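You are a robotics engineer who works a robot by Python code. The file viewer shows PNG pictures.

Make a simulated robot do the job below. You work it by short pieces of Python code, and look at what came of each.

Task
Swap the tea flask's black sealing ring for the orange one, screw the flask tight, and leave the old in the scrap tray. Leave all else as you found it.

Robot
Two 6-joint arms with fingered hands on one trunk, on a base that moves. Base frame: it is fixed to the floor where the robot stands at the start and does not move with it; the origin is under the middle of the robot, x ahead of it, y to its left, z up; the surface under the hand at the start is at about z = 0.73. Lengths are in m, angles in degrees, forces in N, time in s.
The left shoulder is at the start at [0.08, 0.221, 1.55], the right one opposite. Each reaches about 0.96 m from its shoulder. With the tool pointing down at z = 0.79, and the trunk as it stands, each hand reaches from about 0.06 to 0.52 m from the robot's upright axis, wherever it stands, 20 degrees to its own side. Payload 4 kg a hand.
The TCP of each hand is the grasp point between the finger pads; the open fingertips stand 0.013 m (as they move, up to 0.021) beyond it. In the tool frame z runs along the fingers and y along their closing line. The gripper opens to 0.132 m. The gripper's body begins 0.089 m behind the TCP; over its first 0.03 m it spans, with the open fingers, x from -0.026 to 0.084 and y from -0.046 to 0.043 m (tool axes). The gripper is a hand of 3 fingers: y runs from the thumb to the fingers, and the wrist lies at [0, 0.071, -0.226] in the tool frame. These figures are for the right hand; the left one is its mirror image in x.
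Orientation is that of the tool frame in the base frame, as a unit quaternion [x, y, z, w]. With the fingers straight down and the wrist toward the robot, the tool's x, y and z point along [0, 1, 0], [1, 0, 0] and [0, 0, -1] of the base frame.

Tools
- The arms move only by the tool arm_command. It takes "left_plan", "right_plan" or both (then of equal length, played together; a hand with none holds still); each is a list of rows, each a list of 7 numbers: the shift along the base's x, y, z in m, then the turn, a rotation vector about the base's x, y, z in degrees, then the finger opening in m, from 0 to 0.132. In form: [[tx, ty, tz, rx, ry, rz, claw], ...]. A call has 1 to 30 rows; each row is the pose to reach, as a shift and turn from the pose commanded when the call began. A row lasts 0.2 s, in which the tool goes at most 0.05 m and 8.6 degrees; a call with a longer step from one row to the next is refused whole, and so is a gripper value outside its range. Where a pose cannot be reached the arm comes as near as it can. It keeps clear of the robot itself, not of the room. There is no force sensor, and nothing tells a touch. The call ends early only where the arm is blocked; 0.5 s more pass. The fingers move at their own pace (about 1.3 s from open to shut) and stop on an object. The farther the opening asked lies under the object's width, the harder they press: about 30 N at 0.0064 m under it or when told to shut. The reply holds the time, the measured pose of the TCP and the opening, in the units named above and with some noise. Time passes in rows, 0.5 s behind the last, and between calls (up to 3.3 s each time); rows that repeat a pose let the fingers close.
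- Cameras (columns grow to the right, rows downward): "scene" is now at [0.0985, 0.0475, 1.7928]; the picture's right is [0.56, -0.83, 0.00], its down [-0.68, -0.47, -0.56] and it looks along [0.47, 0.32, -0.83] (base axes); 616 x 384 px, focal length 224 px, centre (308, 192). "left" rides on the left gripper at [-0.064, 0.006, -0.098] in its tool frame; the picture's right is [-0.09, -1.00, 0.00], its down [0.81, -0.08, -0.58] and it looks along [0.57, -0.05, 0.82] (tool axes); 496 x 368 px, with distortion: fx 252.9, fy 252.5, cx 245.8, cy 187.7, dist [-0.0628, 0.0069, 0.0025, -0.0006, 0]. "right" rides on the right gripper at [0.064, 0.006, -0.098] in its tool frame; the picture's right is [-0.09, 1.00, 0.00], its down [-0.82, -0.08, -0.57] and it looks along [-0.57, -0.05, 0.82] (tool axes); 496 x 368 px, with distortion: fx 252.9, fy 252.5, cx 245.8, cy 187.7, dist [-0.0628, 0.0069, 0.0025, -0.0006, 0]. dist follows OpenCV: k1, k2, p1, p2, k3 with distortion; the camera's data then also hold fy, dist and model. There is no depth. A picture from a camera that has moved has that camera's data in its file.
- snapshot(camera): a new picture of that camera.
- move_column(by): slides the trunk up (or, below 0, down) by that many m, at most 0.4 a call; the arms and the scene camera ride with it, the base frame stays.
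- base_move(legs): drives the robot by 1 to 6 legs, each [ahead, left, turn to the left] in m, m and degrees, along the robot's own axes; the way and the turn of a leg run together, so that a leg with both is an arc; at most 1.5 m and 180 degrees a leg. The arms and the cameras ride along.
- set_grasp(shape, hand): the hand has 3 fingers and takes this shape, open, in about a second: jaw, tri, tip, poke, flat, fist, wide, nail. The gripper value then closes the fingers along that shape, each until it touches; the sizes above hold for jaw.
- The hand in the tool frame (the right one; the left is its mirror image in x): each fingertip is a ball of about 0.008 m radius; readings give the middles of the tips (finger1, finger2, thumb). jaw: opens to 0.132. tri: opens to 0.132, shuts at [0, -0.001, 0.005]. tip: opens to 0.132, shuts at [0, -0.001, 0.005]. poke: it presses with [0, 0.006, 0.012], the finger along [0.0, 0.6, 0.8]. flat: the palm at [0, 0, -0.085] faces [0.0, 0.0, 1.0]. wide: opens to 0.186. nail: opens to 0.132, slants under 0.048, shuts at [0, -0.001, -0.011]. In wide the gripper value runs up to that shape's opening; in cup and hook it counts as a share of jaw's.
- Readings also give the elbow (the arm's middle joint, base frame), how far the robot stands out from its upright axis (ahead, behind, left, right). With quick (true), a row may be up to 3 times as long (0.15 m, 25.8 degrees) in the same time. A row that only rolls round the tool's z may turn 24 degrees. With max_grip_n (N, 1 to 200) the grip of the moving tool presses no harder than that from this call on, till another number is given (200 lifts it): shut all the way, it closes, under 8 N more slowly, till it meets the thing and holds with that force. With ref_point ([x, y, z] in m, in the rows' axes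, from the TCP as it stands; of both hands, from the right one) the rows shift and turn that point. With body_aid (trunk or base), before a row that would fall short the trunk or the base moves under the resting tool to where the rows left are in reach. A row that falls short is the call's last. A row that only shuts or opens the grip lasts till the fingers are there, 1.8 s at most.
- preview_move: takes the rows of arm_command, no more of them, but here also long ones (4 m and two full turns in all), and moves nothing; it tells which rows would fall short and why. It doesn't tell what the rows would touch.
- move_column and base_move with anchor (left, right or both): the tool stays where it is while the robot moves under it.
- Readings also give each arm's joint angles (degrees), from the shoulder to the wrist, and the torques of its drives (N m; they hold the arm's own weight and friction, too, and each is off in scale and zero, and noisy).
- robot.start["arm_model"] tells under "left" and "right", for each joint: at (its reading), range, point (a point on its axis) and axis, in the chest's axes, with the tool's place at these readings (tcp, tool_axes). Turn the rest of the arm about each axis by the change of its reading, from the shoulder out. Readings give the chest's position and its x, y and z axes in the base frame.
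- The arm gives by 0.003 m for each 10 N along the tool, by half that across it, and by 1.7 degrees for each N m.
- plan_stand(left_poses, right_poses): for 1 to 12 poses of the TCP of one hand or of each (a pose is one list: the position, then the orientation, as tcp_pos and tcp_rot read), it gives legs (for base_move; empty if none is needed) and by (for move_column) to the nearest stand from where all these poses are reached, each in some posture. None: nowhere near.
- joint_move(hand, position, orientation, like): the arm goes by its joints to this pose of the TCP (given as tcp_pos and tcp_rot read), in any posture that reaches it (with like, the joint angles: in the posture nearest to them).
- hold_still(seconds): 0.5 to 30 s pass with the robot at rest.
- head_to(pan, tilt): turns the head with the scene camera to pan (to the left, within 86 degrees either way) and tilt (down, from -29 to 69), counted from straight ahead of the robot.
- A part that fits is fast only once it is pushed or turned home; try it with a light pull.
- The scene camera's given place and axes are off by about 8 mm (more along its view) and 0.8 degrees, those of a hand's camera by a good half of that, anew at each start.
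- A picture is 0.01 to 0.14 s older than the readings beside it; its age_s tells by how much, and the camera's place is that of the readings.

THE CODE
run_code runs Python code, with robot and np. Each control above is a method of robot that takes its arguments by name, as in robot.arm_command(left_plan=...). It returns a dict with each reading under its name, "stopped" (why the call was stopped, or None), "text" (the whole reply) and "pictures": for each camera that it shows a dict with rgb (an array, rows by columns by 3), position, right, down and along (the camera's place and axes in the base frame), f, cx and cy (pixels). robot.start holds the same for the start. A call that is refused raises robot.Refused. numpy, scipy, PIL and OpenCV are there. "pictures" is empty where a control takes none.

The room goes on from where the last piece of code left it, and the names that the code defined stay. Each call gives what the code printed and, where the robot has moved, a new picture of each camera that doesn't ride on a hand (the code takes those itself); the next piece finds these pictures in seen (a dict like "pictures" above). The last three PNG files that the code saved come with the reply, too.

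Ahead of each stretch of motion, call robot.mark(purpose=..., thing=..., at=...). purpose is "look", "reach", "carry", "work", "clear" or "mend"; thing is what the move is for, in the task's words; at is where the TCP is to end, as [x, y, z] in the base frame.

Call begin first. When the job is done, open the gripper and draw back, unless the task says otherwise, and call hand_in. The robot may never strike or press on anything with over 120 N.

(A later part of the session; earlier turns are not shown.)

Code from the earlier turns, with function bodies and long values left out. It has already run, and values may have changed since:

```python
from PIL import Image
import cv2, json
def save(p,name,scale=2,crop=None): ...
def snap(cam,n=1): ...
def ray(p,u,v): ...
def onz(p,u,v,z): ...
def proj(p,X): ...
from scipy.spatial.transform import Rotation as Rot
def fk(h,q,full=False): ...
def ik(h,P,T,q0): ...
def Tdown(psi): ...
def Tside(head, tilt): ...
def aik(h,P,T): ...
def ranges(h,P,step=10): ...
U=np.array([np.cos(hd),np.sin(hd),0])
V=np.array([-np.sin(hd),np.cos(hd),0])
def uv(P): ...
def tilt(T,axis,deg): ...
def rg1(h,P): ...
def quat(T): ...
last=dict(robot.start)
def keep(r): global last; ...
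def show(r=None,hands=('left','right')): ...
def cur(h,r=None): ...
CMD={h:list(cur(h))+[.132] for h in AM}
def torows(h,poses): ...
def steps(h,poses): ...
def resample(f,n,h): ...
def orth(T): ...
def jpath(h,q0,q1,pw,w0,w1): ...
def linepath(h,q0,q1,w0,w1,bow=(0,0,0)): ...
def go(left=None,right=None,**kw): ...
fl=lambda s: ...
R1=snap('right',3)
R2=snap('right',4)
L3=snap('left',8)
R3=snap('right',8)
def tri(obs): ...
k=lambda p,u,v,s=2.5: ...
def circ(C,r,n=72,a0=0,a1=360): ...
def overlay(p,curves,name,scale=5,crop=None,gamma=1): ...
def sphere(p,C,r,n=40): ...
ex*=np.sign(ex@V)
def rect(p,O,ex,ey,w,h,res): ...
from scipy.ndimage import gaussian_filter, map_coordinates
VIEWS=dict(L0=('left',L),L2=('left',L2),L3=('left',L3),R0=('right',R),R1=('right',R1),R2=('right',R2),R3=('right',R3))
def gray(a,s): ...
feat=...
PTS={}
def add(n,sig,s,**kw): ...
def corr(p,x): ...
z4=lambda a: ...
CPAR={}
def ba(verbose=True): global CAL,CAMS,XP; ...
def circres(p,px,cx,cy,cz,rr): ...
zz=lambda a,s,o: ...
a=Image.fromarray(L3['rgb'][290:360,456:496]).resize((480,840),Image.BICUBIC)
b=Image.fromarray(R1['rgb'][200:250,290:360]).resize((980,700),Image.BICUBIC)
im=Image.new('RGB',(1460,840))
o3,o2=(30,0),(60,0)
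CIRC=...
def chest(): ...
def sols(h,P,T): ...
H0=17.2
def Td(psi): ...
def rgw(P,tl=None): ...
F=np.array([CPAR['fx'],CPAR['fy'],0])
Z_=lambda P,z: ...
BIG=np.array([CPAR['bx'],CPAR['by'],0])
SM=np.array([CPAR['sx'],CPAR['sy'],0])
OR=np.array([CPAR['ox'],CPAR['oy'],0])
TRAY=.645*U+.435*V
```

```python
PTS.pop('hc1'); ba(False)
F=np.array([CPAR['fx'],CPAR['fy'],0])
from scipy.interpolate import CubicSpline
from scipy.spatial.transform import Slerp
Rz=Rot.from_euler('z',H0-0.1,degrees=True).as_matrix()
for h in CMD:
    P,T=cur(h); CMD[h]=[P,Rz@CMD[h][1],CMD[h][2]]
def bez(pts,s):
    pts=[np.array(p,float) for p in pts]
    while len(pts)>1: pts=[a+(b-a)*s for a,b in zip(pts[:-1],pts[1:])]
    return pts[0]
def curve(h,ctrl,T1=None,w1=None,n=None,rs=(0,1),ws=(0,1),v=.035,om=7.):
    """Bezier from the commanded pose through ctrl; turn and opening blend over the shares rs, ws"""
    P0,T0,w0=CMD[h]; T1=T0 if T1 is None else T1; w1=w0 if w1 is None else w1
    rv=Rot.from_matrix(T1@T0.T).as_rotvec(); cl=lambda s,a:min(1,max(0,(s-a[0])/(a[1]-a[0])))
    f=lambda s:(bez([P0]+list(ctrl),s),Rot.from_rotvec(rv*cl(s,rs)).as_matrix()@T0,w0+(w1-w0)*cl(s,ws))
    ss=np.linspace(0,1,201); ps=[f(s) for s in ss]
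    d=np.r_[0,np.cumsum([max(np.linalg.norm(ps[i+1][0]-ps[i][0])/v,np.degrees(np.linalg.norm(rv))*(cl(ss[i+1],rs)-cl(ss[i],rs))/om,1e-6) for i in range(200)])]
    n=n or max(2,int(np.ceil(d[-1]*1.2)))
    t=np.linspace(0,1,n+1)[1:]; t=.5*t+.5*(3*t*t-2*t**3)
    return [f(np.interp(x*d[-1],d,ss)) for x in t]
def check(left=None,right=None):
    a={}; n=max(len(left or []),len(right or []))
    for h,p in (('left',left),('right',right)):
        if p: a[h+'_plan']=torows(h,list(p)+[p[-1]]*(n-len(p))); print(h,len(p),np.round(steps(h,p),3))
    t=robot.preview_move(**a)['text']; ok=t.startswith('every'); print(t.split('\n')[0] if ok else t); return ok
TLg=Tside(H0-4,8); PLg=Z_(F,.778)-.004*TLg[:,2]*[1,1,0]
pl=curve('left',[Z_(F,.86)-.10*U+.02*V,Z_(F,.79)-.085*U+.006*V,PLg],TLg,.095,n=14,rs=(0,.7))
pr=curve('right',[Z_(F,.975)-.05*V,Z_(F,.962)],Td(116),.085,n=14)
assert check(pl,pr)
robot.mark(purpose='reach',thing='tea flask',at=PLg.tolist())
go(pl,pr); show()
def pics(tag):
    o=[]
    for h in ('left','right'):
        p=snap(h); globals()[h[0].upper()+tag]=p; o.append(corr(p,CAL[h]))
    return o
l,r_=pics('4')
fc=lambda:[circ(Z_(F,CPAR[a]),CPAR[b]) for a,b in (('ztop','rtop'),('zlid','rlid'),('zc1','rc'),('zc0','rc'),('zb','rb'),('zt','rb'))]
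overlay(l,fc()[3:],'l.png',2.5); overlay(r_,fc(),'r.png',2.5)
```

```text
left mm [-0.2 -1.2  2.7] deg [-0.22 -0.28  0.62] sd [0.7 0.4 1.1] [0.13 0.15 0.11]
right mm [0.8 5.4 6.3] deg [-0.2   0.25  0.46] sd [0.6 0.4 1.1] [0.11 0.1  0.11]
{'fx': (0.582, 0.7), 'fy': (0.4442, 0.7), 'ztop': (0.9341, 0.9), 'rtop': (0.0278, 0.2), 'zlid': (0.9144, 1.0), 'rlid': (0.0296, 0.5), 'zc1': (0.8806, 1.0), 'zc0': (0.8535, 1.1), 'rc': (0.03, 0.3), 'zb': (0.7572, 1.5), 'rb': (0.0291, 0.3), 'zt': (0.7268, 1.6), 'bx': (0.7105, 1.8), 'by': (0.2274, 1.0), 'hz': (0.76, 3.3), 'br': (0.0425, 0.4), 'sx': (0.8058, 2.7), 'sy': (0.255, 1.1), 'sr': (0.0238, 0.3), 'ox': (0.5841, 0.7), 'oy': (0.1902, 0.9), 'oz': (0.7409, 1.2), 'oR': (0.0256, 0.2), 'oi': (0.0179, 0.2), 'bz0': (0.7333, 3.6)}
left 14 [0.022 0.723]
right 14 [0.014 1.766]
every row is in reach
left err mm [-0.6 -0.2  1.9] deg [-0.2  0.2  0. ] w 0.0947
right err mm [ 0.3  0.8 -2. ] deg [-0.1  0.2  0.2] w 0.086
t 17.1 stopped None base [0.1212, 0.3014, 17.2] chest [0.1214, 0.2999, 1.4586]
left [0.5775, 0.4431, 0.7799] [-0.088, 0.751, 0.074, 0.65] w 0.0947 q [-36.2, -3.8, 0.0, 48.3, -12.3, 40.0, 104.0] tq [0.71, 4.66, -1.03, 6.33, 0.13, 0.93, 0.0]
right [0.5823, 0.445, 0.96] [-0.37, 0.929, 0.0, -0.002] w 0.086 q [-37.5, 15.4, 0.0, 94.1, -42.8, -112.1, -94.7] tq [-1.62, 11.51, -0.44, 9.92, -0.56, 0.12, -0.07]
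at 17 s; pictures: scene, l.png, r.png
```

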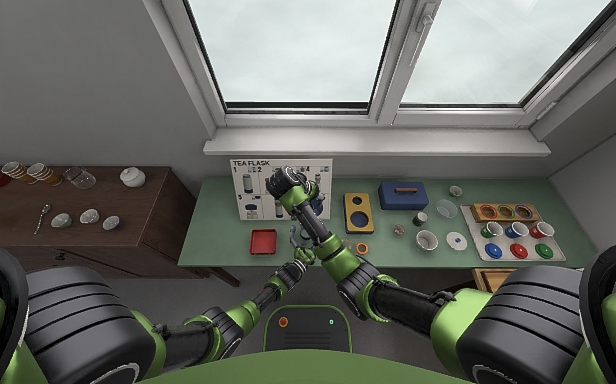

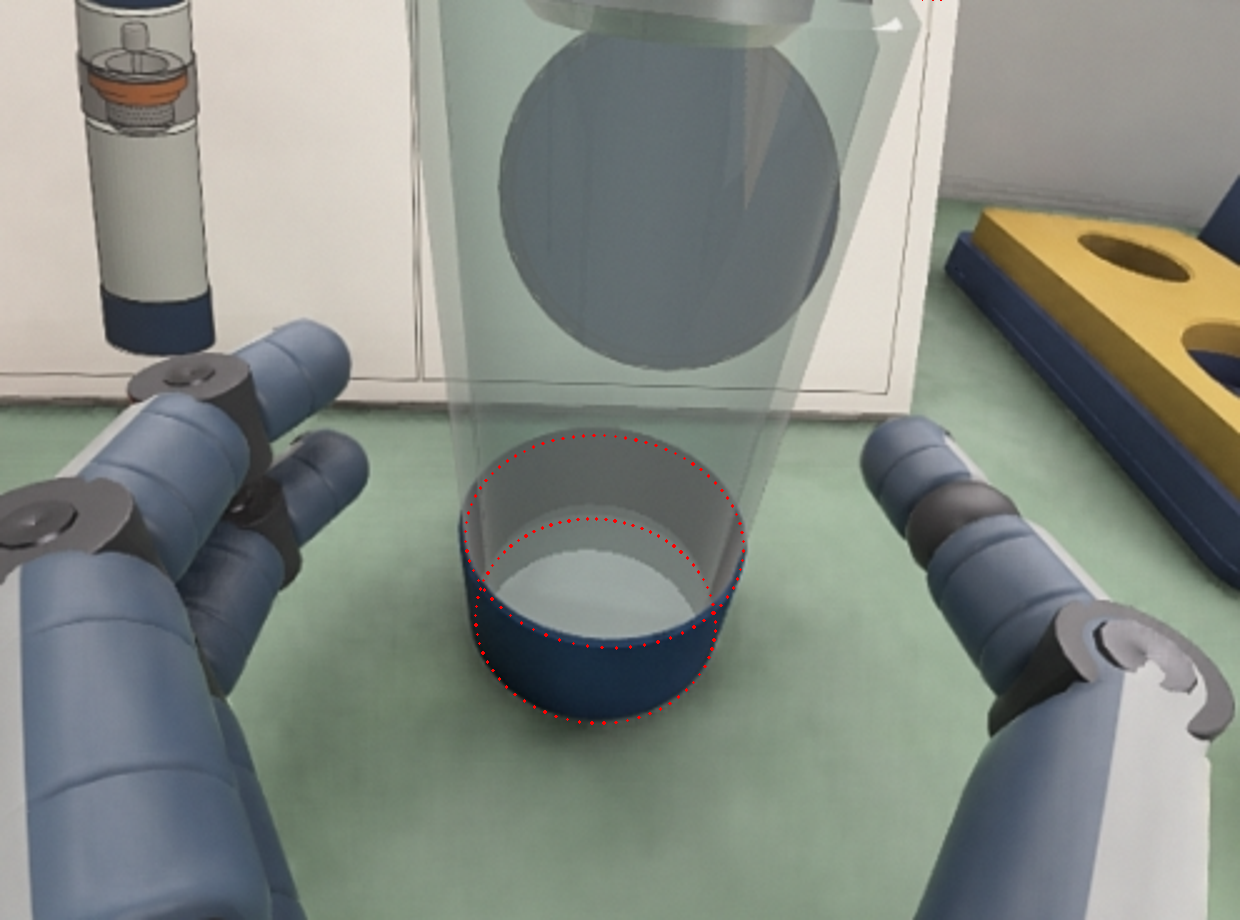

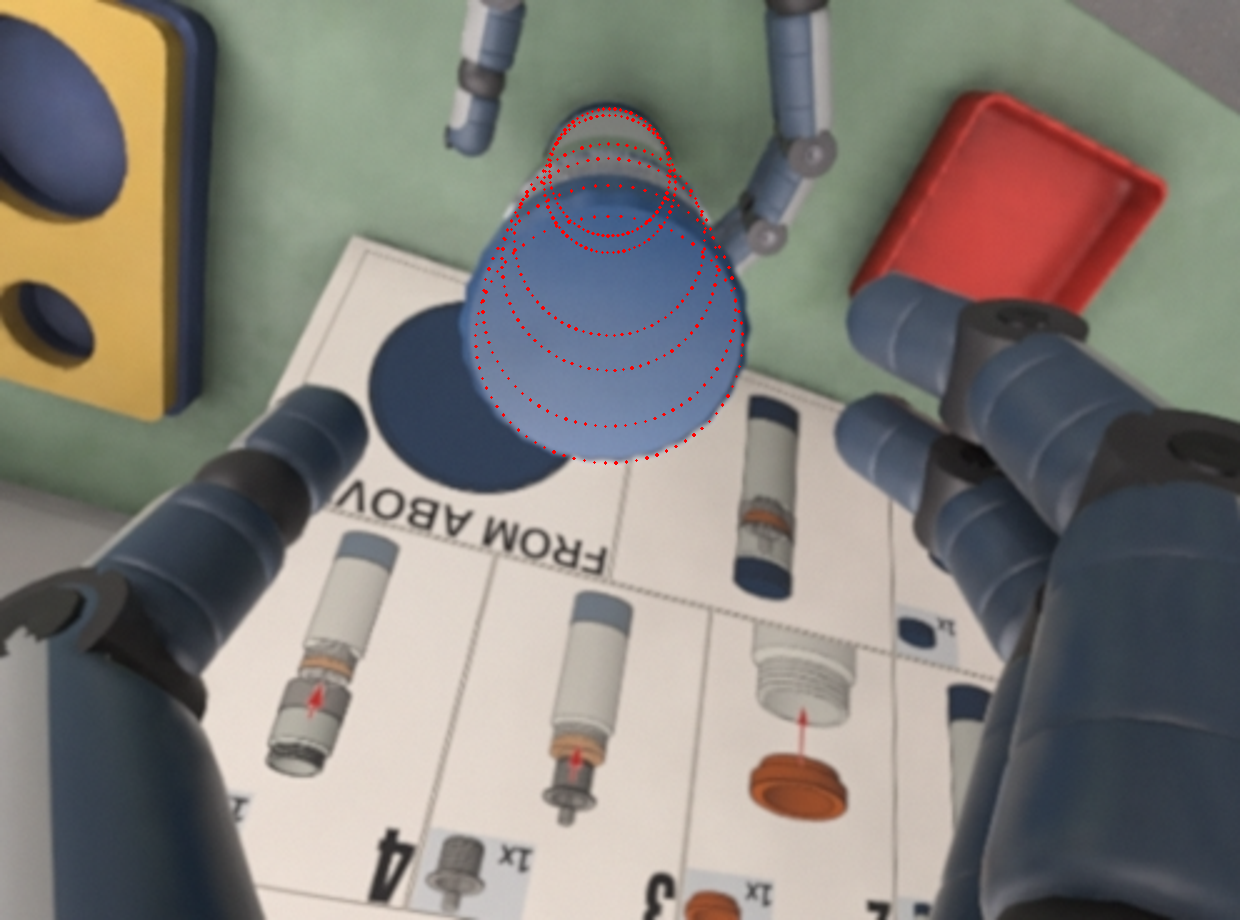

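```python
def cardmatch(v,names=None,thr=.9):
    h,p=VIEWS[v]; pc=corr(p,CAL[h]); cp_=np.array([XP[n] for n in feat]); m0=cp_.mean(0); nn=np.linalg.svd(cp_-m0)[2][2]
    e1=ex-nn*(nn@ex); e1/=np.linalg.norm(e1); e2=np.cross(nn,e1); e2*=np.sign(e2[2]); ok=[]
    for n in names or feat:
        hs=feat[n][1]; m=6; Oo=XP[n]+(e1+e2)*(hs+m)*.00075; N=2*(hs+m)+1
        q=proj(pc,XP[n])[0]
        if not(15<q[0]<480 and 15<q[1]<353) or (XP[n]-pc['position'])@pc['along']<.05: continue
        t=gray(rect(CAMS['L3'],Oo,-e1,-e2,N,N,.00075),1.5)[m:-m,m:-m]; w=gray(rect(pc,Oo,-e1,-e2,N,N,.00075),1.2)
        s=cv2.matchTemplate(w,t,cv2.TM_CCOEFF_NORMED); j,i=np.unravel_index(s.argmax(),s.shape)
        if not(0<i<2*m and 0<j<2*m) or s.max()<thr: continue
        dx=i-m+.5*(s[j,i-1]-s[j,i+1])/(s[j,i-1]-2*s[j,i]+s[j,i+1]); dy=j-m+.5*(s[j-1,i]-s[j+1,i])/(s[j-1,i]-2*s[j,i]+s[j+1,i])
        PTS[n].append((v,*proj(pc,XP[n]-e1*dx*.00075-e2*dy*.00075)[0],.35)); ok.append((n,round(dx*.75,1),round(dy*.75,1)))
    print(v,ok)
def edges(p,C,r,arcs=((0,360),),w=4,step=15,minc=5):
    """snap a circle to edges; arcs in degrees round the circle as seen in the picture (0 right, 90 down)"""
    a=np.arange(0,360,step); f=lambda a:proj(p,np.array(C)+r*np.stack([np.cos(np.radians(a)),np.sin(np.radians(a)),0*a],1))
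    q=f(a); t=f(a+1.)-f(a-1.); n=np.stack([t[:,1],-t[:,0]],1); n/=np.linalg.norm(n,axis=1)[:,None]; c0=q.mean(0); out=[]
    im=p['rgb'].astype(float)
    for qi,ni in zip(q,n):
        an=np.degrees(np.arctan2(*(qi-c0)[::-1]))
        if not any((an-a0)%360<=a1-a0 for a0,a1 in arcs) or not(3<qi[0]<492 and 3<qi[1]<364): continue
        s=np.arange(-w-1,w+1.01,.25); ti=np.array([-ni[1],ni[0]])
        pr=np.mean([np.stack([map_coordinates(im[...,k],(qi+o*ti+s[:,None]*ni).T[::-1],order=1,mode='nearest') for k in range(3)],1) for o in (-1,0,1)],0)
        g=np.linalg.norm(gaussian_filter(pr,(2.5,0),order=(1,0),mode='nearest'),axis=1)*4; j=g[4:-4].argmax()+4
        if g[j]<minc or j in(4,len(s)-5): continue
        d=.5*(g[j-1]-g[j+1])/(g[j-1]-2*g[j]+g[j+1]); out.append(qi+(s[j]+.25*d)*ni)
    return np.array(out)
def addc(v,keys,arcs=((0,360),),w=4,sig=.5,**k):
    h,p=VIEWS[v]; cx,cy,cz,rr=[CPAR[q] if isinstance(q,str) else q for q in keys]
    e=edges(corr(p,CAL[h]),[cx,cy,cz],rr,arcs,w,**k); CIRC.append((keys,v,e,sig)); print(v,keys,len(e))
VIEWS.update(L4=('left',L4),R4=('right',R4))
cardmatch('R4'); cardmatch('L4')
add('cc',.7,2.5,L4=(911,414),R4=(355,236))
addc('L4',('fx','fy','zb','rb'),((190,350),),4); addc('L4',('fx','fy','zt','rb'),((30,150),),4)
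CPAR.update(zlt=.9322)
addc('R4',('fx','fy','zlid','rlid'),((225,315),),5); addc('R4',('fx','fy','zlt','rlid'),((-15,100),(150,195)),5)
addc('R4',('bx','by','hz','br'),((-90,110),),5); addc('R4',('sx','sy','hz','sr'),((0,360),),4)
addc('L4',('sx','sy','hz','sr'),((0,360),),5)
ba()
```

```text
R4 [('ring', np.float64(0.2), np.float64(-0.3)), ('st', np.float64(1.4), np.float64(-0.5)), ('b3', np.float64(1.3), np.float64(0.4)), ('n4', np.float64(2.0), np.float64(-0.8)), ('t4', np.float64(2.4), np.float64(-0.3)), ('from', np.float64(1.6), np.float64(0.7)), ('lid', np.float64(0.7), np.float64(0.6))]
L4 []
L4 ('fx', 'fy', 'zb', 'rb') 11
L4 ('fx', 'fy', 'zt', 'rb') 7
R4 ('fx', 'fy', 'zlid', 'rlid') 6
R4 ('fx', 'fy', 'zlt', 'rlid') 11
R4 ('bx', 'by', 'hz', 'br') 13
R4 ('sx', 'sy', 'hz', 'sr') 21
L4 ('sx', 'sy', 'hz', 'sr') 23
left mm [-0.8 -0.6  3.7] deg [-0.06 -0.11  0.69] sd [0.6 0.4 1. ] [0.11 0.12 0.09]
right mm [1.2 5.6 7.4] deg [-0.27  0.29  0.32] sd [0.5 0.4 1. ] [0.09 0.09 0.09]
{'prior': 0.7, 'flask': 0.2, 'n2': 0.3, 'ring': 0.2, 'n3': 0.0, 'st': 0.3, 'b3': 0.3, 'i4': 0.2, 'n4': 0.3, 't4': 0.2, 'from': 0.2, 'b1': 0.2, 'lid': 0.3, 'n1': 0.4, 'button': 0.2, 'redcup': 0.5, 'dot': 0.2, 'disc': 0.5, 'bowl': 0.1, 'cc': 0.9, 'ycup': 0.5, 'fdisc': 0.4, 'sil': 0.5, 'mir': 0.9, 'c0 ztop L3': 1.1, 'c1 zlid L3': 0.5, 'c2 zc1 L3': 0.5, 'c3 zc0 L3': 0.7, 'c4 zb L3': 0.3, 'c5 zt L3': 0.5, 'c6 ztop R3': 0.7, 'c7 zlid R3': 0.7, 'c8 zc0 R3': 1.1, 'c9 zb R3': 1.1, 'c10 zt R3': 0.4, 'c11 hz R3': 0.7, 'c12 hz R2': 0.4, 'c13 hz R3': 0.4, 'c14 hz R2': 0.4, 'c15 oz R3': 1.0, 'c16 oz R2': 0.7, 'c17 oz R3': 0.7, 'c18 oz R1': 0.4, 'c19 oz L3': 0.6, 'c20 bz0 R3': 0.5, 'c21 zb L4': 0.3, 'c22 zt L4': 0.2, 'c23 zlid R4': 0.3, 'c24 zlt R4': 1.8, 'c25 hz R4': 0.3, 'c26 hz R4': 0.3, 'c27 hz L4': 0.8}
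{'fx': (0.5812, 0.6), 'fy': (0.444, 0.6), 'ztop': (0.9347, 0.8), 'rtop': (0.0277, 0.2), 'zlid': (0.9154, 0.8), 'rlid': (0.0297, 0.3), 'zc1': (0.8817, 0.9), 'zc0': (0.8548, 1.0), 'rc': (0.0298, 0.3), 'zb': (0.7598, 0.9), 'rb': (0.0289, 0.2), 'zt': (0.7297, 1.1), 'bx': (0.7091, 0.7), 'by': (0.2291, 0.8), 'hz': (0.763, 1.1), 'br': (0.0421, 0.2), 'sx': (0.8034, 0.9), 'sy': (0.2567, 0.8), 'sr': (0.0235, 0.1), 'ox': (0.5842, 0.6), 'oy': (0.1915, 0.8), 'oz': (0.7418, 1.0), 'oR': (0.0257, 0.2), 'oi': (0.018, 0.2), 'bz0': (0.7364, 1.6), 'zlt': (0.933, 1.2)}
at 17 s; pictures: none, as the robot has not moved
```

```python
F=np.array([CPAR['fx'],CPAR['fy'],0]); F0=F.copy()
PLg=CMD['left'][0]+np.array([0.0,0.0003,-0.0005])
pl=[(PLg,TLg,w) for w in (.08,.066,.055,.045,.045,.045)]
pr=curve('right',[Z_(F,.900)+[-.0003,-.0005,0]],Td(102),.082,n=6)
assert check(pl,pr)
robot.mark(purpose='reach',thing='tea flask upper chamber',at=Z_(F,.9).tolist())
go(pl,pr); show(); print(last['left_fingertips'])
l,r_=pics('5')
overlay(l,fc()[3:],'l.png',2.5); overlay(r_,fc()[:2],'r.png',2.5)
```

```text
left 6 [0.001 0.   ]
right 6 [0.013 2.852]
every row is in reach
left err mm [-0.2 -1.   2.3] deg [-0.2  0.1  0. ] w 0.0517
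right err mm [1.2 0.4 1. ] deg [-0.2  0.2 -0. ] w 0.0817
t 18.8 stopped None base [0.1212, 0.3014, 17.2] chest [0.1214, 0.2996, 1.4586]
left [0.5779, 0.4426, 0.7798] [-0.088, 0.75, 0.074, 0.651] w 0.0517 q [-36.2, -3.7, 0.0, 48.1, -12.3, 40.2, 103.9] tq [1.64, 4.21, -0.75, 5.05, 0.19, 0.83, 0.08]
right [0.5821, 0.4439, 0.901] [-0.252, 0.968, -0.001, -0.002] w 0.0817 q [-36.9, 16.6, 0.0, 82.4, -39.3, -112.8, -76.5] tq [-0.95, 11.29, -0.28, 9.1, -0.48, 0.08, -0.01]
[[-0.0119, 0.0349, 0.0052], [0.0117, 0.0347, 0.0049], [-0.0007, -0.0323, 0.0029]]
at 19 s; pictures: scene, l.png, r.png
```

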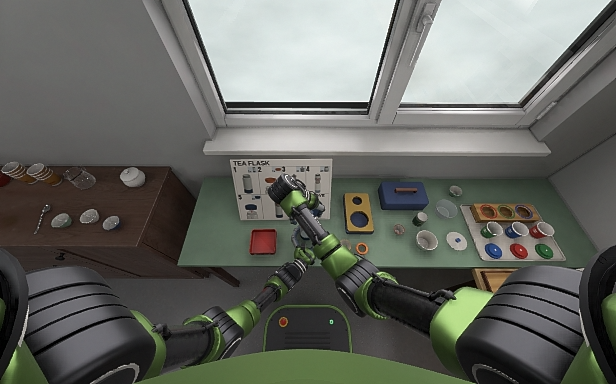

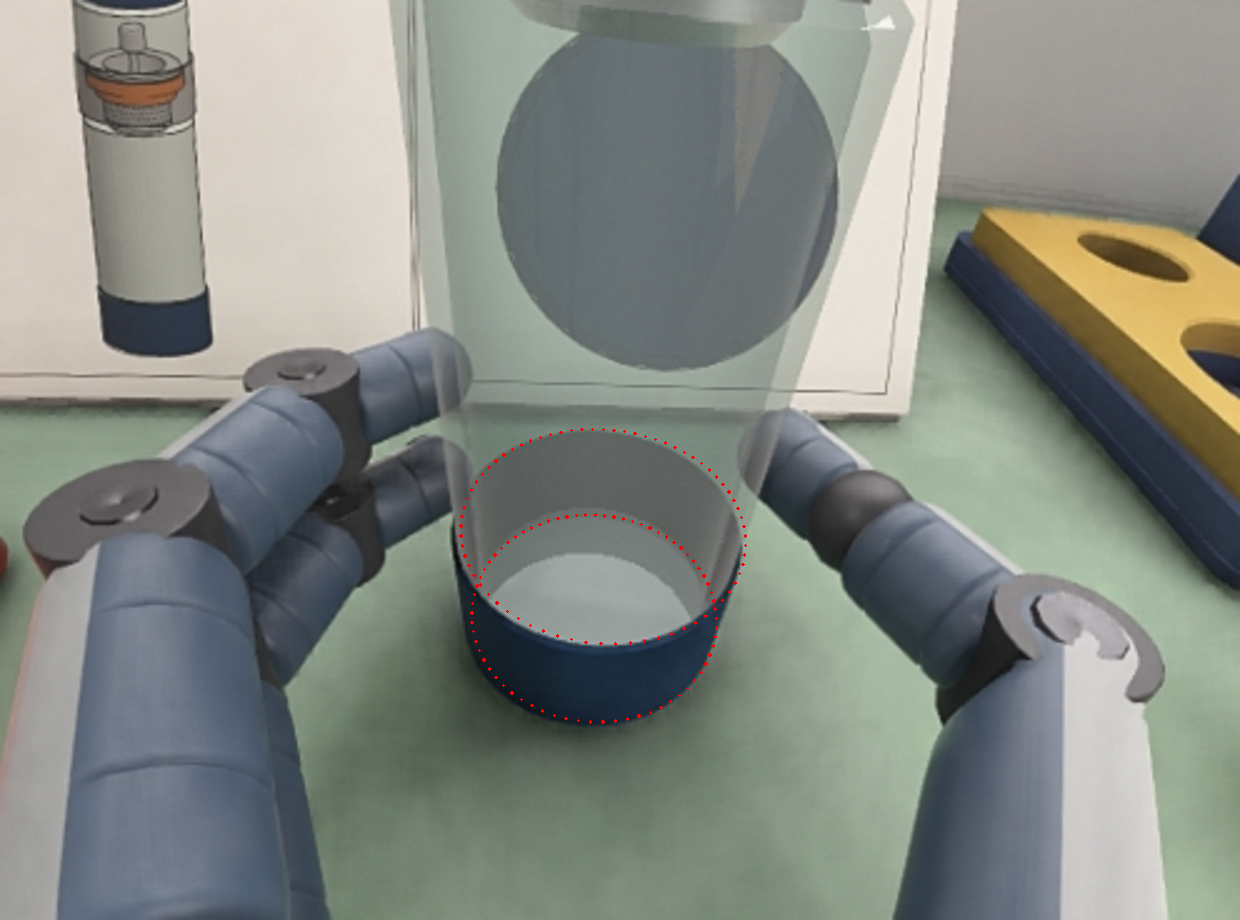

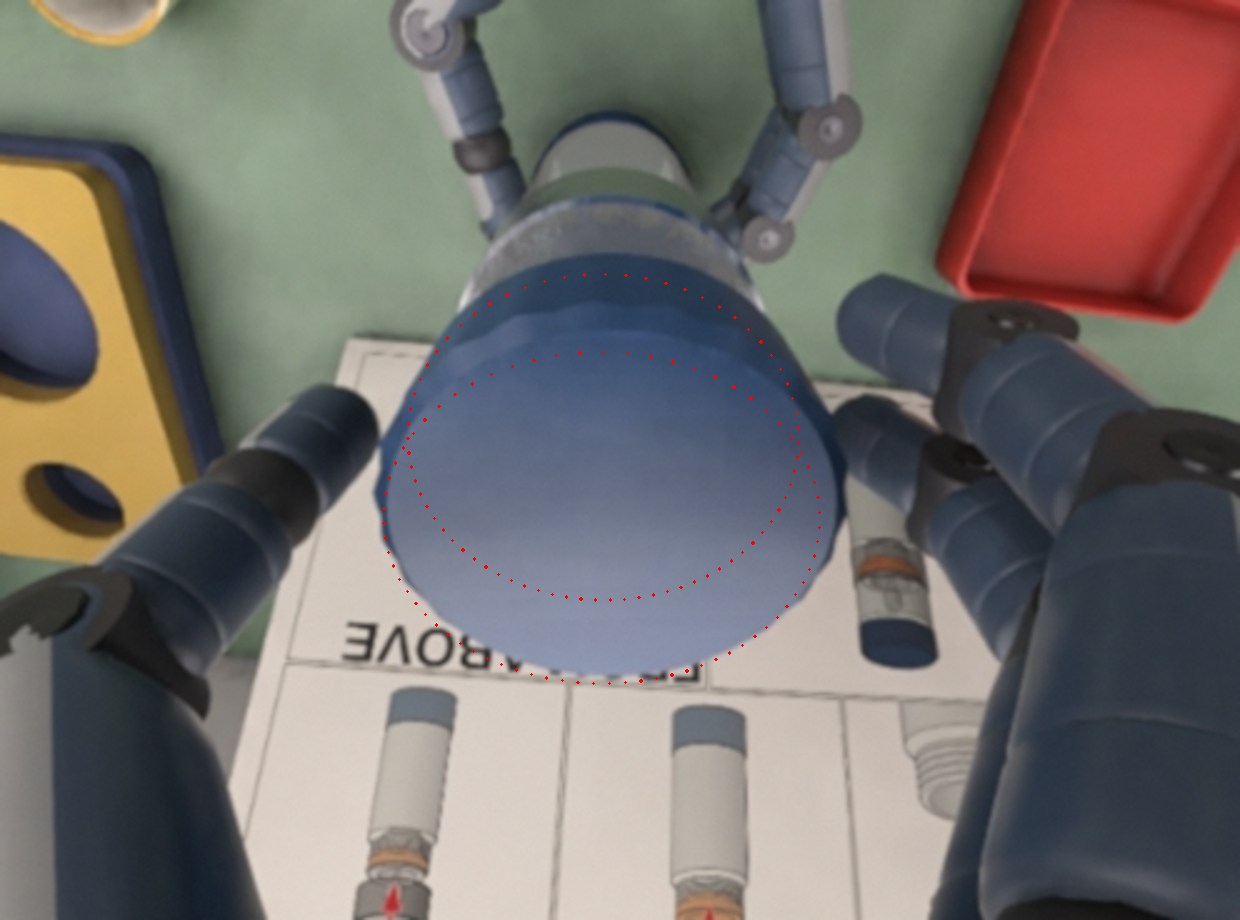

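```python
VIEWS.update(L5=('left',L5),R5=('right',R5))
cardmatch('R5'); add('cc',.7,2.5,L5=(907,414),R5=(348,337))
CPAR.update(gx=CPAR['fx']-.002,gy=CPAR['fy']+.0005)
addc('L5',('gx','gy','zb','rb'),((200,340),),4); addc('L5',('gx','gy','zt','rb'),((30,150),),4)
addc('R5',('gx','gy','zlid','rlid'),((225,315),),7); addc('R5',('gx','gy','ztop','rtop'),((30,150),),5)
CPAR.update(rlid2=.0297); addc('R5',('gx','gy','zlt','rlid'),((-10,10),(170,190)),6,step=5)
addc('R5',('gx','gy','zb','rb'),((235,305),),4)
addc('R5',('sx','sy','hz','sr'),((0,360),),4)
CIRC[:]=[c_ for c_ in CIRC if not(c_[1]=='R4' and c_[0][2]=='zlt')]
ba()
F=np.array([CPAR['gx'],CPAR['gy'],0])
overlay(CAMS['R5'],fc()[:2]+[circ(Z_(F,CPAR['zlt']),CPAR['rlid'])],'r.png',4,(130,30,360,290))
```

```text
R5 [('b3', np.float64(-0.7), np.float64(1.1)), ('lid', np.float64(-1.6), np.float64(1.3))]
L5 ('gx', 'gy', 'zb', 'rb') 9
L5 ('gx', 'gy', 'zt', 'rb') 7
R5 ('gx', 'gy', 'zlid', 'rlid') 5
R5 ('gx', 'gy', 'ztop', 'rtop') 8
R5 ('gx', 'gy', 'zlt', 'rlid') 11
R5 ('gx', 'gy', 'zb', 'rb') 4
R5 ('sx', 'sy', 'hz', 'sr') 24
Traceback (most recent call last):
  File "code29", line 11, in <module>
    ba()
    ~~^^
  File "code22", line 58, in ba
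    sd=np.sqrt(np.diag(np.linalg.inv(r.jac.T@r.jac)))
                       ~~~~~~~~~~~~~^^^^^^^^^^^^^^^
numpy.linalg.LinAlgError: Singular matrix
at 19 s; pictures: none, as the robot has not moved
```

```python
CPAR.pop('rlid2'); ba()
F=np.array([CPAR['gx'],CPAR['gy'],0])
overlay(CAMS['R5'],fc()[:2]+[circ(Z_(F,CPAR['zlt']),CPAR['rlid'])],'r.png',4,(130,30,360,290))
```

```text
left mm [-0.5 -0.8  3.8] deg [-0.12 -0.23  0.67] sd [0.6 0.4 1. ] [0.1  0.12 0.09]
right mm [1.2 5.5 7.9] deg [-0.36  0.36  0.26] sd [0.5 0.3 1. ] [0.08 0.08 0.09]
{'prior': 0.7, 'flask': 0.2, 'n2': 0.3, 'ring': 0.2, 'n3': 0.0, 'st': 0.3, 'b3': 0.4, 'i4': 0.2, 'n4': 0.3, 't4': 0.2, 'from': 0.3, 'b1': 0.3, 'lid': 0.4, 'n1': 0.5, 'button': 0.4, 'redcup': 0.6, 'dot': 0.2, 'disc': 0.4, 'bowl': 0.0, 'cc': 0.9, 'ycup': 0.6, 'fdisc': 0.4, 'sil': 0.6, 'mir': 1.0, 'c0 ztop L3': 1.4, 'c1 zlid L3': 0.4, 'c2 zc1 L3': 0.5, 'c3 zc0 L3': 0.7, 'c4 zb L3': 0.4, 'c5 zt L3': 0.4, 'c6 ztop R3': 0.8, 'c7 zlid R3': 0.9, 'c8 zc0 R3': 1.1, 'c9 zb R3': 0.9, 'c10 zt R3': 0.3, 'c11 hz R3': 0.7, 'c12 hz R2': 0.4, 'c13 hz R3': 0.4, 'c14 hz R2': 0.4, 'c15 oz R3': 1.0, 'c16 oz R2': 0.7, 'c17 oz R3': 0.7, 'c18 oz R1': 0.3, 'c19 oz L3': 0.6, 'c20 bz0 R3': 0.5, 'c21 zb L4': 0.3, 'c22 zt L4': 0.2, 'c23 zlid R4': 0.2, 'c24 hz R4': 0.3, 'c25 hz R4': 0.3, 'c26 hz L4': 0.8, 'c27 zb L5': 0.2, 'c28 zt L5': 0.4, 'c29 zlid R5': 0.8, 'c30 ztop R5': 3.3, 'c31 zlt R5': 1.4, 'c32 zb R5': 0.3, 'c33 hz R5': 0.5}
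{'fx': (0.5808, 0.5), 'fy': (0.4443, 0.6), 'ztop': (0.9352, 0.8), 'rtop': (0.0279, 0.2), 'zlid': (0.9159, 0.8), 'rlid': (0.03, 0.2), 'zc1': (0.8821, 0.9), 'zc0': (0.8552, 1.0), 'rc': (0.0297, 0.3), 'zb': (0.7602, 0.9), 'rb': (0.0288, 0.2), 'zt': (0.7301, 1.0), 'bx': (0.7091, 0.7), 'by': (0.2301, 0.7), 'hz': (0.7625, 1.0), 'br': (0.0421, 0.2), 'sx': (0.8033, 0.9), 'sy': (0.2578, 0.8), 'sr': (0.0234, 0.1), 'ox': (0.584, 0.6), 'oy': (0.1923, 0.8), 'oz': (0.7423, 1.0), 'oR': (0.0256, 0.2), 'oi': (0.018, 0.2), 'bz0': (0.736, 1.6), 'zlt': (0.9317, 0.9), 'gx': (0.5797, 0.6), 'gy': (0.4446, 0.6)}
at 19 s; pictures: r.png
```

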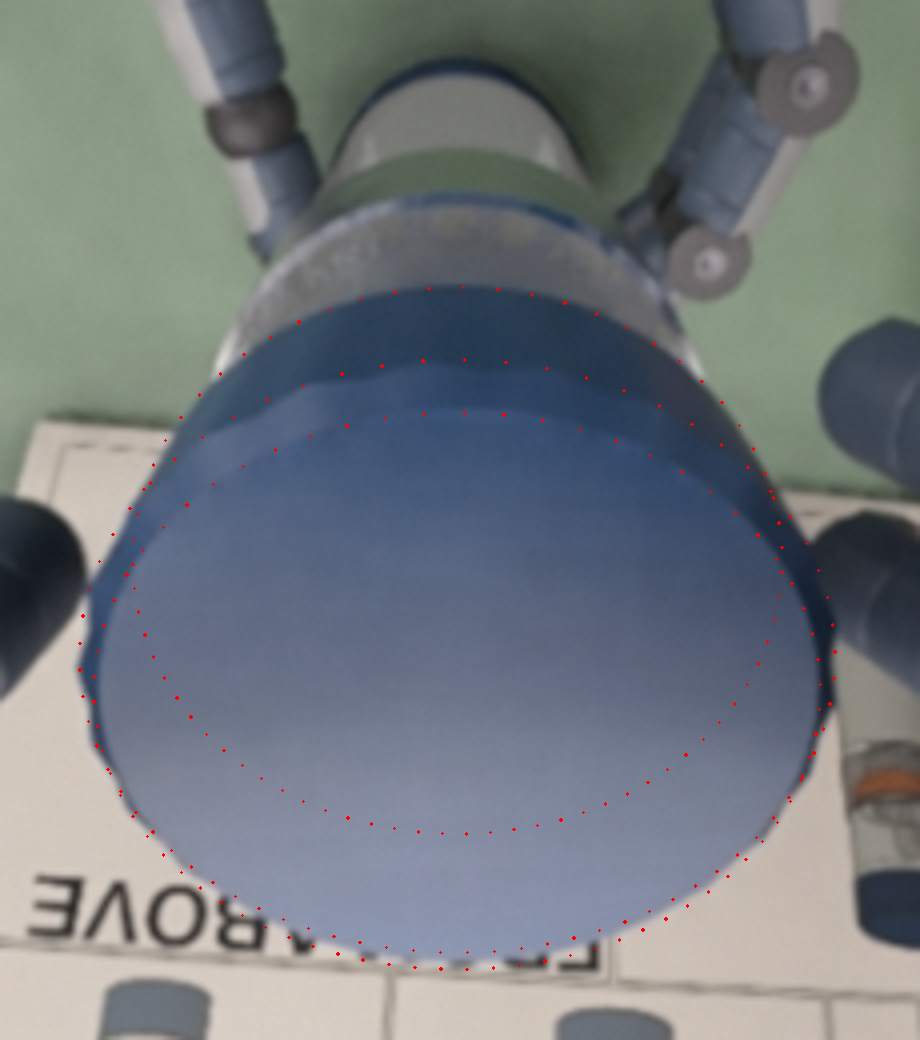

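```python
FC=F-[.0007,.0005,0]
def roll(P,a0,a1,w,n):
    t=np.linspace(0,1,n+1)[1:]; t=.6*t+.4*(3*t*t-2*t**3)
    return [(P,Td(a0+(a1-a0)*x),w) for x in t]
P=Z_(FC,.8995)
robot.mark(purpose='work',thing='tea flask upper chamber',at=P.tolist())
go(right=[(P,Td(102),w) for w in (.07,.058,.046,.046)]); show(hands=('right',)); print(last['right_fingertips'])
l,r_=pics('6')
P=Z_(FC,.9005)
pr=[(P,Td(107),.046)]+roll(P,107,197,.046,8)
assert check(right=pr)
go(right=pr); show(); print(last['right_fingertips'],last['left_fingertips'])
l7,r7=pics('7')
def pair(ps,name,s=2):
    a=np.hstack([p['rgb'] for p in ps]); Image.fromarray(a).resize((int(a.shape[1]*s),int(a.shape[0]*s)),Image.BICUBIC).save(name)
pair([L6,L7],'l.png',1.8); pair([R6,R7],'r.png',1.8)
```

```text
right err mm [1.4 0.4 0.2] deg [ 0.1  0.1 -0. ] w 0.0508
t 21.1 stopped None base [0.1211, 0.3014, 17.2] chest [0.1212, 0.2997, 1.4586]
right [0.5804, 0.4445, 0.8997] [-0.252, 0.968, 0.001, -0.001] w 0.0508 q [-37.0, 16.5, 0.0, 82.3, -39.1, -112.7, -76.2] tq [-1.06, 11.29, -0.2, 10.2, -0.39, 0.14, -0.09]
[[0.012, 0.0352, 0.0048], [-0.012, 0.0335, 0.0051], [-0.0003, -0.0315, 0.0035]]
right 9 [ 0.001 13.359]
every row is in reach
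right err mm [0.9 1.  0.1] deg [0.1 0.1 0.3] w 0.0503
t 23.6 stopped None base [0.1211, 0.3014, 17.2] chest [0.1209, 0.2994, 1.4586]
left [0.5782, 0.4409, 0.7804] [-0.087, 0.75, 0.076, 0.651] w 0.0516 q [-36.3, -3.7, 0.0, 48.2, -12.2, 39.9, 103.7] tq [1.9, 2.67, -0.94, 4.34, 0.56, 0.38, 0.35]
right [0.5799, 0.4451, 0.9006] [0.885, -0.466, -0.001, 0.0] w 0.0503 q [-31.2, 1.9, 0.0, 101.2, -9.7, -64.4, -165.0] tq [1.13, 7.97, -0.32, 11.31, -0.65, 0.69, -0.43]
[[0.0119, 0.0331, 0.0046], [-0.012, 0.0335, 0.0051], [-0.0003, -0.0315, 0.0035]] [[-0.012, 0.034, 0.0054], [0.0117, 0.0347, 0.0049], [-0.0007, -0.0323, 0.0029]]
at 24 s; pictures: scene, l.png, r.png
```

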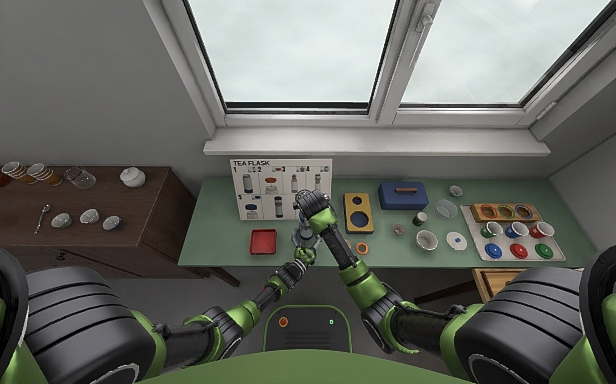

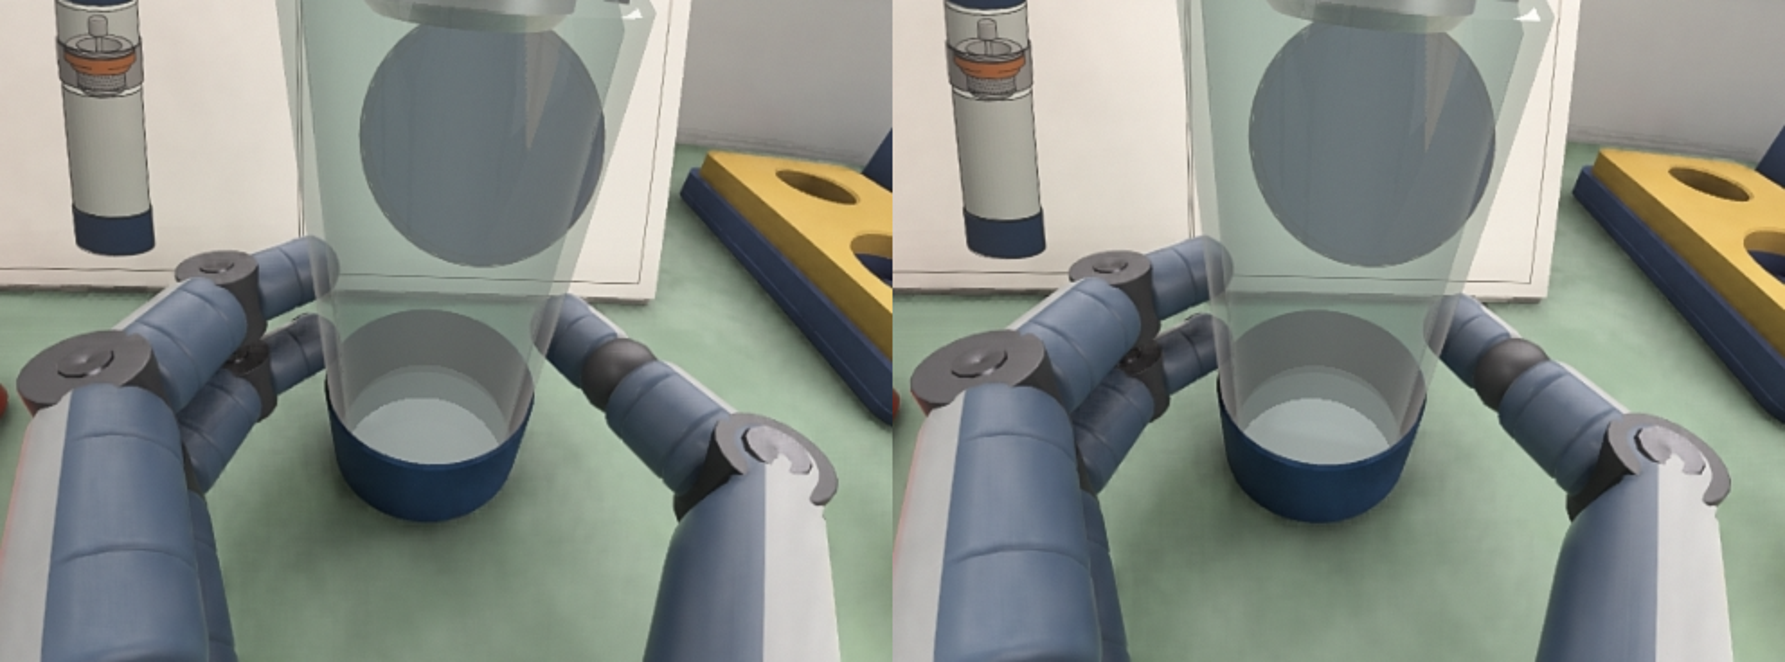

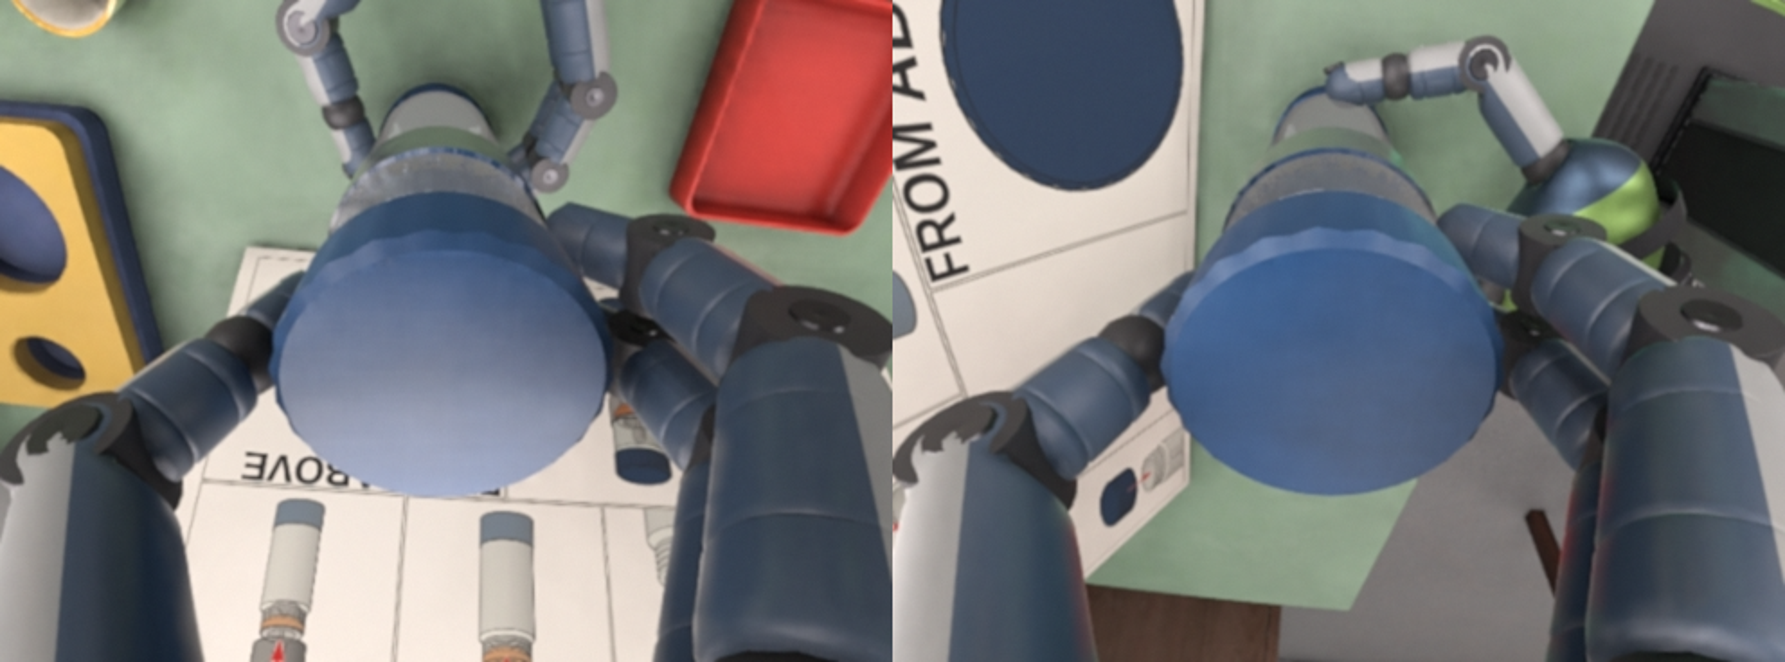

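```python
def shift(a,b,box):
    x0,y0,x1,y1=box; A=gray(a['rgb'],.8)[y0:y1,x0:x1]; B=gray(b['rgb'],.8)[y0:y1,x0:x1]
    W=np.eye(2,3,dtype=np.float32)
    try: cc,W=cv2.findTransformECC(A,B,W,cv2.MOTION_TRANSLATION,(3,60,1e-5),None,1)
    except Exception: return None
    return W[:,2].round(2)
BOX=dict(card=(25,5,95,110),corner=(335,120,375,160),holder=(380,80,490,160),boot=(195,235,290,295),strainer=(210,0,330,22))
def lshift(a,b): print({n:shift(a,b,x) for n,x in BOX.items()})
lshift(L5,L6); lshift(L6,L7)
def stroke(a0,a1,z0,z1,wo=.072,wc=.046,nb=5,nf=7):
    """let go, roll back to a0, grip, roll to a1"""
    P0=Z_(FC,z0); P1=Z_(FC,z1); Pc,Tc,_=CMD['right']
    ac=(np.degrees(np.arctan2(Tc[1,1],Tc[0,1]))-H0)%360
    rows=[(Pc,Tc,.06),(P0,Tc,wo)]+roll(P0,ac,a0,wo,nb)+[(P0,Td(a0),w) for w in (.058,wc,wc)]
    s=np.sign(a1-a0)
    rows+=[(P1,Td(a0+6*s),wc)]+roll(P1,a0+6*s,a1,wc,nf)
    return rows
pr=stroke(102,198,.8995,.9025); assert check(right=pr)
go(right=pr); show(); print(last['right_fingertips'])
l8,r8=pics('8'); lshift(L6,L8)
pair([L7,L8],'l.png',1.8); pair([R7,R8],'r.png',1.8)
```

```text
{'card': array([ 1.33, -0.42], dtype=float32), 'corner': array([0.72, 0.18], dtype=float32), 'holder': array([0.35, 0.88], dtype=float32), 'boot': array([ 0.12, -0.07], dtype=float32), 'strainer': array([-0.13,  0.01], dtype=float32)}
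{'card': array([-1.47,  1.85], dtype=float32), 'corner': array([-0.14, -1.7 ], dtype=float32), 'holder': array([ 0.12, -1.6 ], dtype=float32), 'boot': array([-0.01,  0.17], dtype=float32), 'strainer': array([ 1.81, -1.07], dtype=float32)}
right 18 [ 0.003 22.648]
every row is in reach
right err mm [ 1.3  1.1 -1.5] deg [-0.4  0.1  0.1] w 0.0508
t 29.7 stopped None base [0.1211, 0.3014, 17.2] chest [0.1212, 0.2995, 1.4586]
left [0.5786, 0.4412, 0.7804] [-0.087, 0.75, 0.076, 0.651] w 0.0516 q [-36.3, -3.7, 0.0, 48.2, -12.3, 39.9, 103.7] tq [1.04, 2.4, -0.91, 4.07, 0.26, 0.31, 0.53]
right [0.5803, 0.4452, 0.901] [0.888, -0.459, 0.001, 0.003] w 0.0508 q [-31.2, 2.1, 0.0, 101.2, -9.3, -64.5, -166.1] tq [0.93, 10.69, -0.29, 12.61, -0.71, 1.17, -0.36]
[[0.0119, 0.0331, 0.0046], [-0.012, 0.0326, 0.005], [0.0, -0.0334, 0.0029]]
{'card': array([-1.56,  2.07], dtype=float32), 'corner': array([-0.24, -0.1 ], dtype=float32), 'holder': array([ 0.41, -1.32], dtype=float32), 'boot': array([0.35, 0.36], dtype=float32), 'strainer': array([ 3.21, -2.04], dtype=float32)}
at 30 s; pictures: scene, l.png, r.png
```

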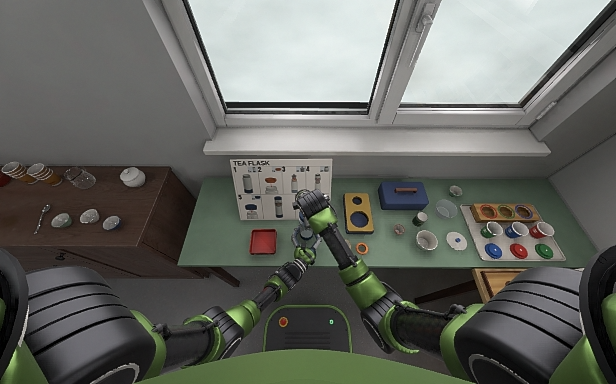

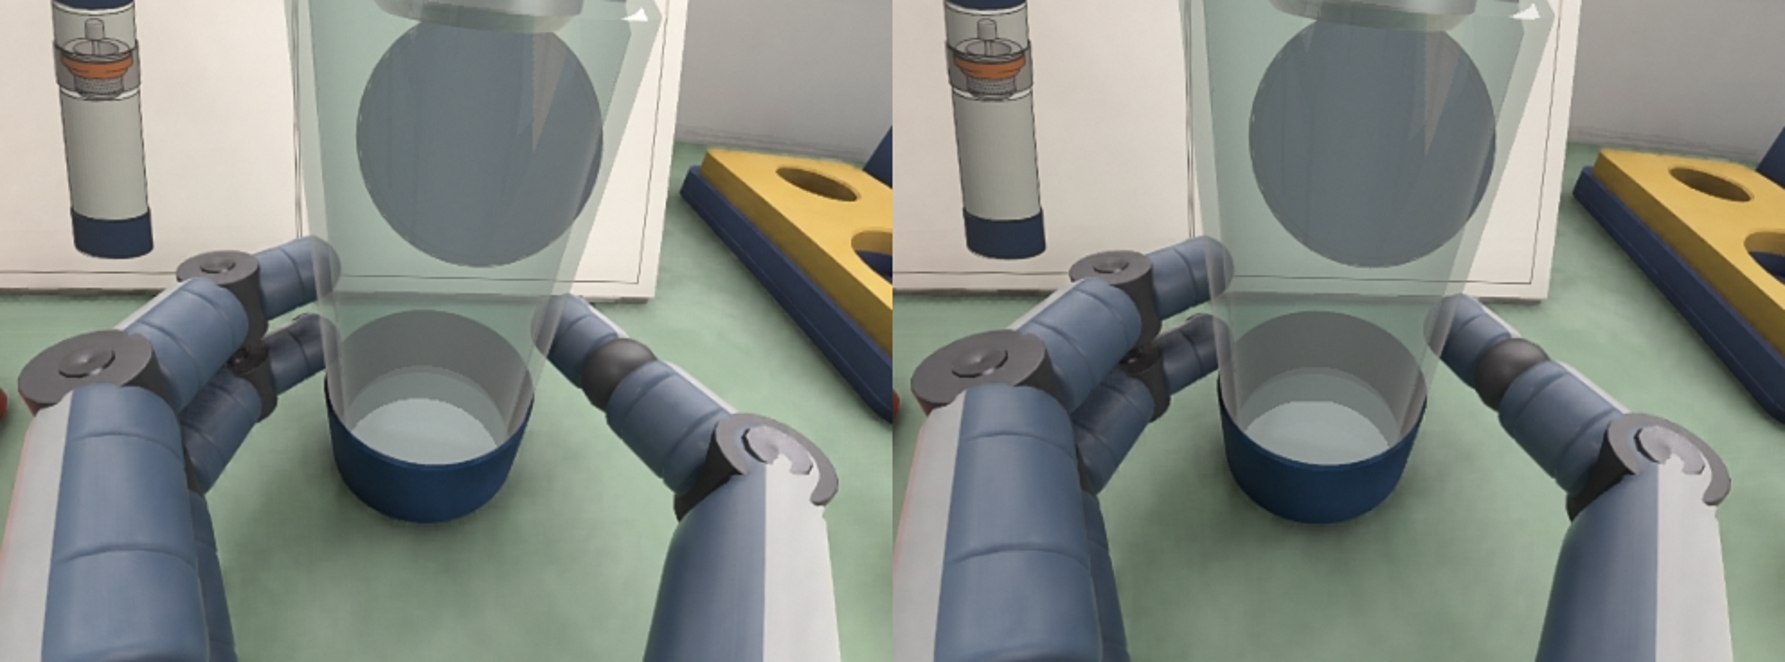

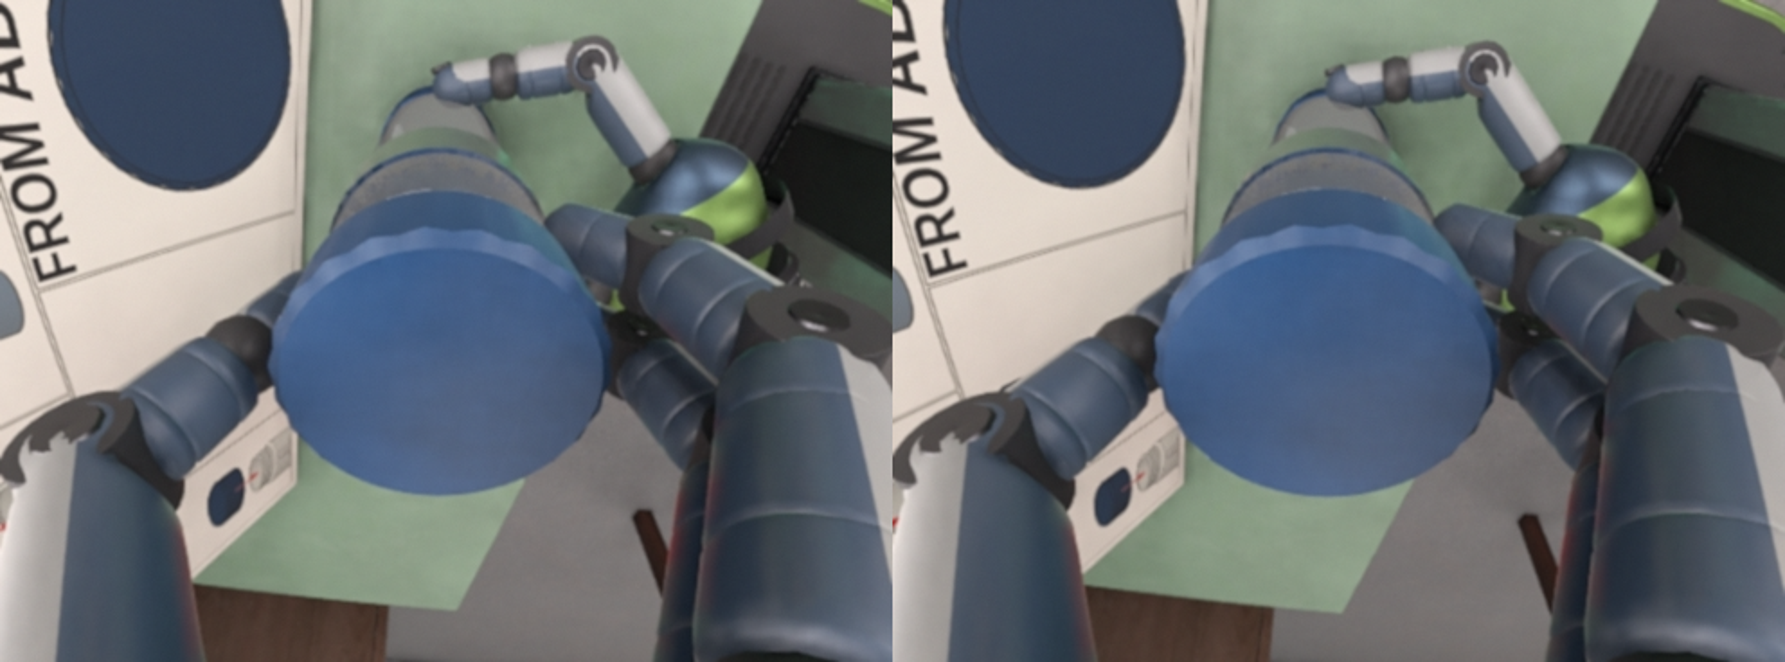

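```python
FC=FC+.0005*V
pr=stroke(102,198,.8995,.9035); assert check(right=pr)
go(right=pr); show(); print(last['right_fingertips'])
l9,r9=pics('9'); lshift(L6,L9)
pair([L8,L9],'l.png',1.8); pair([R8,R9],'r.png',1.8)
```

```text
right 18 [ 0.004 22.886]
every row is in reach
right err mm [ 0.5  1.1 -1.9] deg [-0.1  0.3  0.2] w 0.0501
t 35.6 stopped None base [0.1211, 0.3014, 17.2] chest [0.1215, 0.2995, 1.4586]
left [0.5786, 0.4413, 0.7803] [-0.088, 0.75, 0.075, 0.651] w 0.0519 q [-36.2, -3.7, 0.0, 48.2, -12.3, 40.0, 103.8] tq [1.32, 2.63, -0.75, 4.2, 0.23, 0.26, 0.34]
right [0.5793, 0.4456, 0.9016] [0.889, -0.459, -0.002, 0.002] w 0.0501 q [-31.2, 2.0, 0.0, 101.4, -9.2, -64.6, -166.1] tq [0.29, 10.95, -0.39, 14.57, -0.47, 1.5, -0.22]
[[0.0119, 0.0331, 0.0046], [-0.012, 0.0326, 0.005], [0.0, -0.0334, 0.0029]]
{'card': array([-1.48,  1.21], dtype=float32), 'corner': array([-0.18, -0.07], dtype=float32), 'holder': array([ 0.36, -0.98], dtype=float32), 'boot': array([1.57, 0.6 ], dtype=float32), 'strainer': array([ 3.65, -1.99], dtype=float32)}
at 36 s; pictures: scene, l.png, r.png
```

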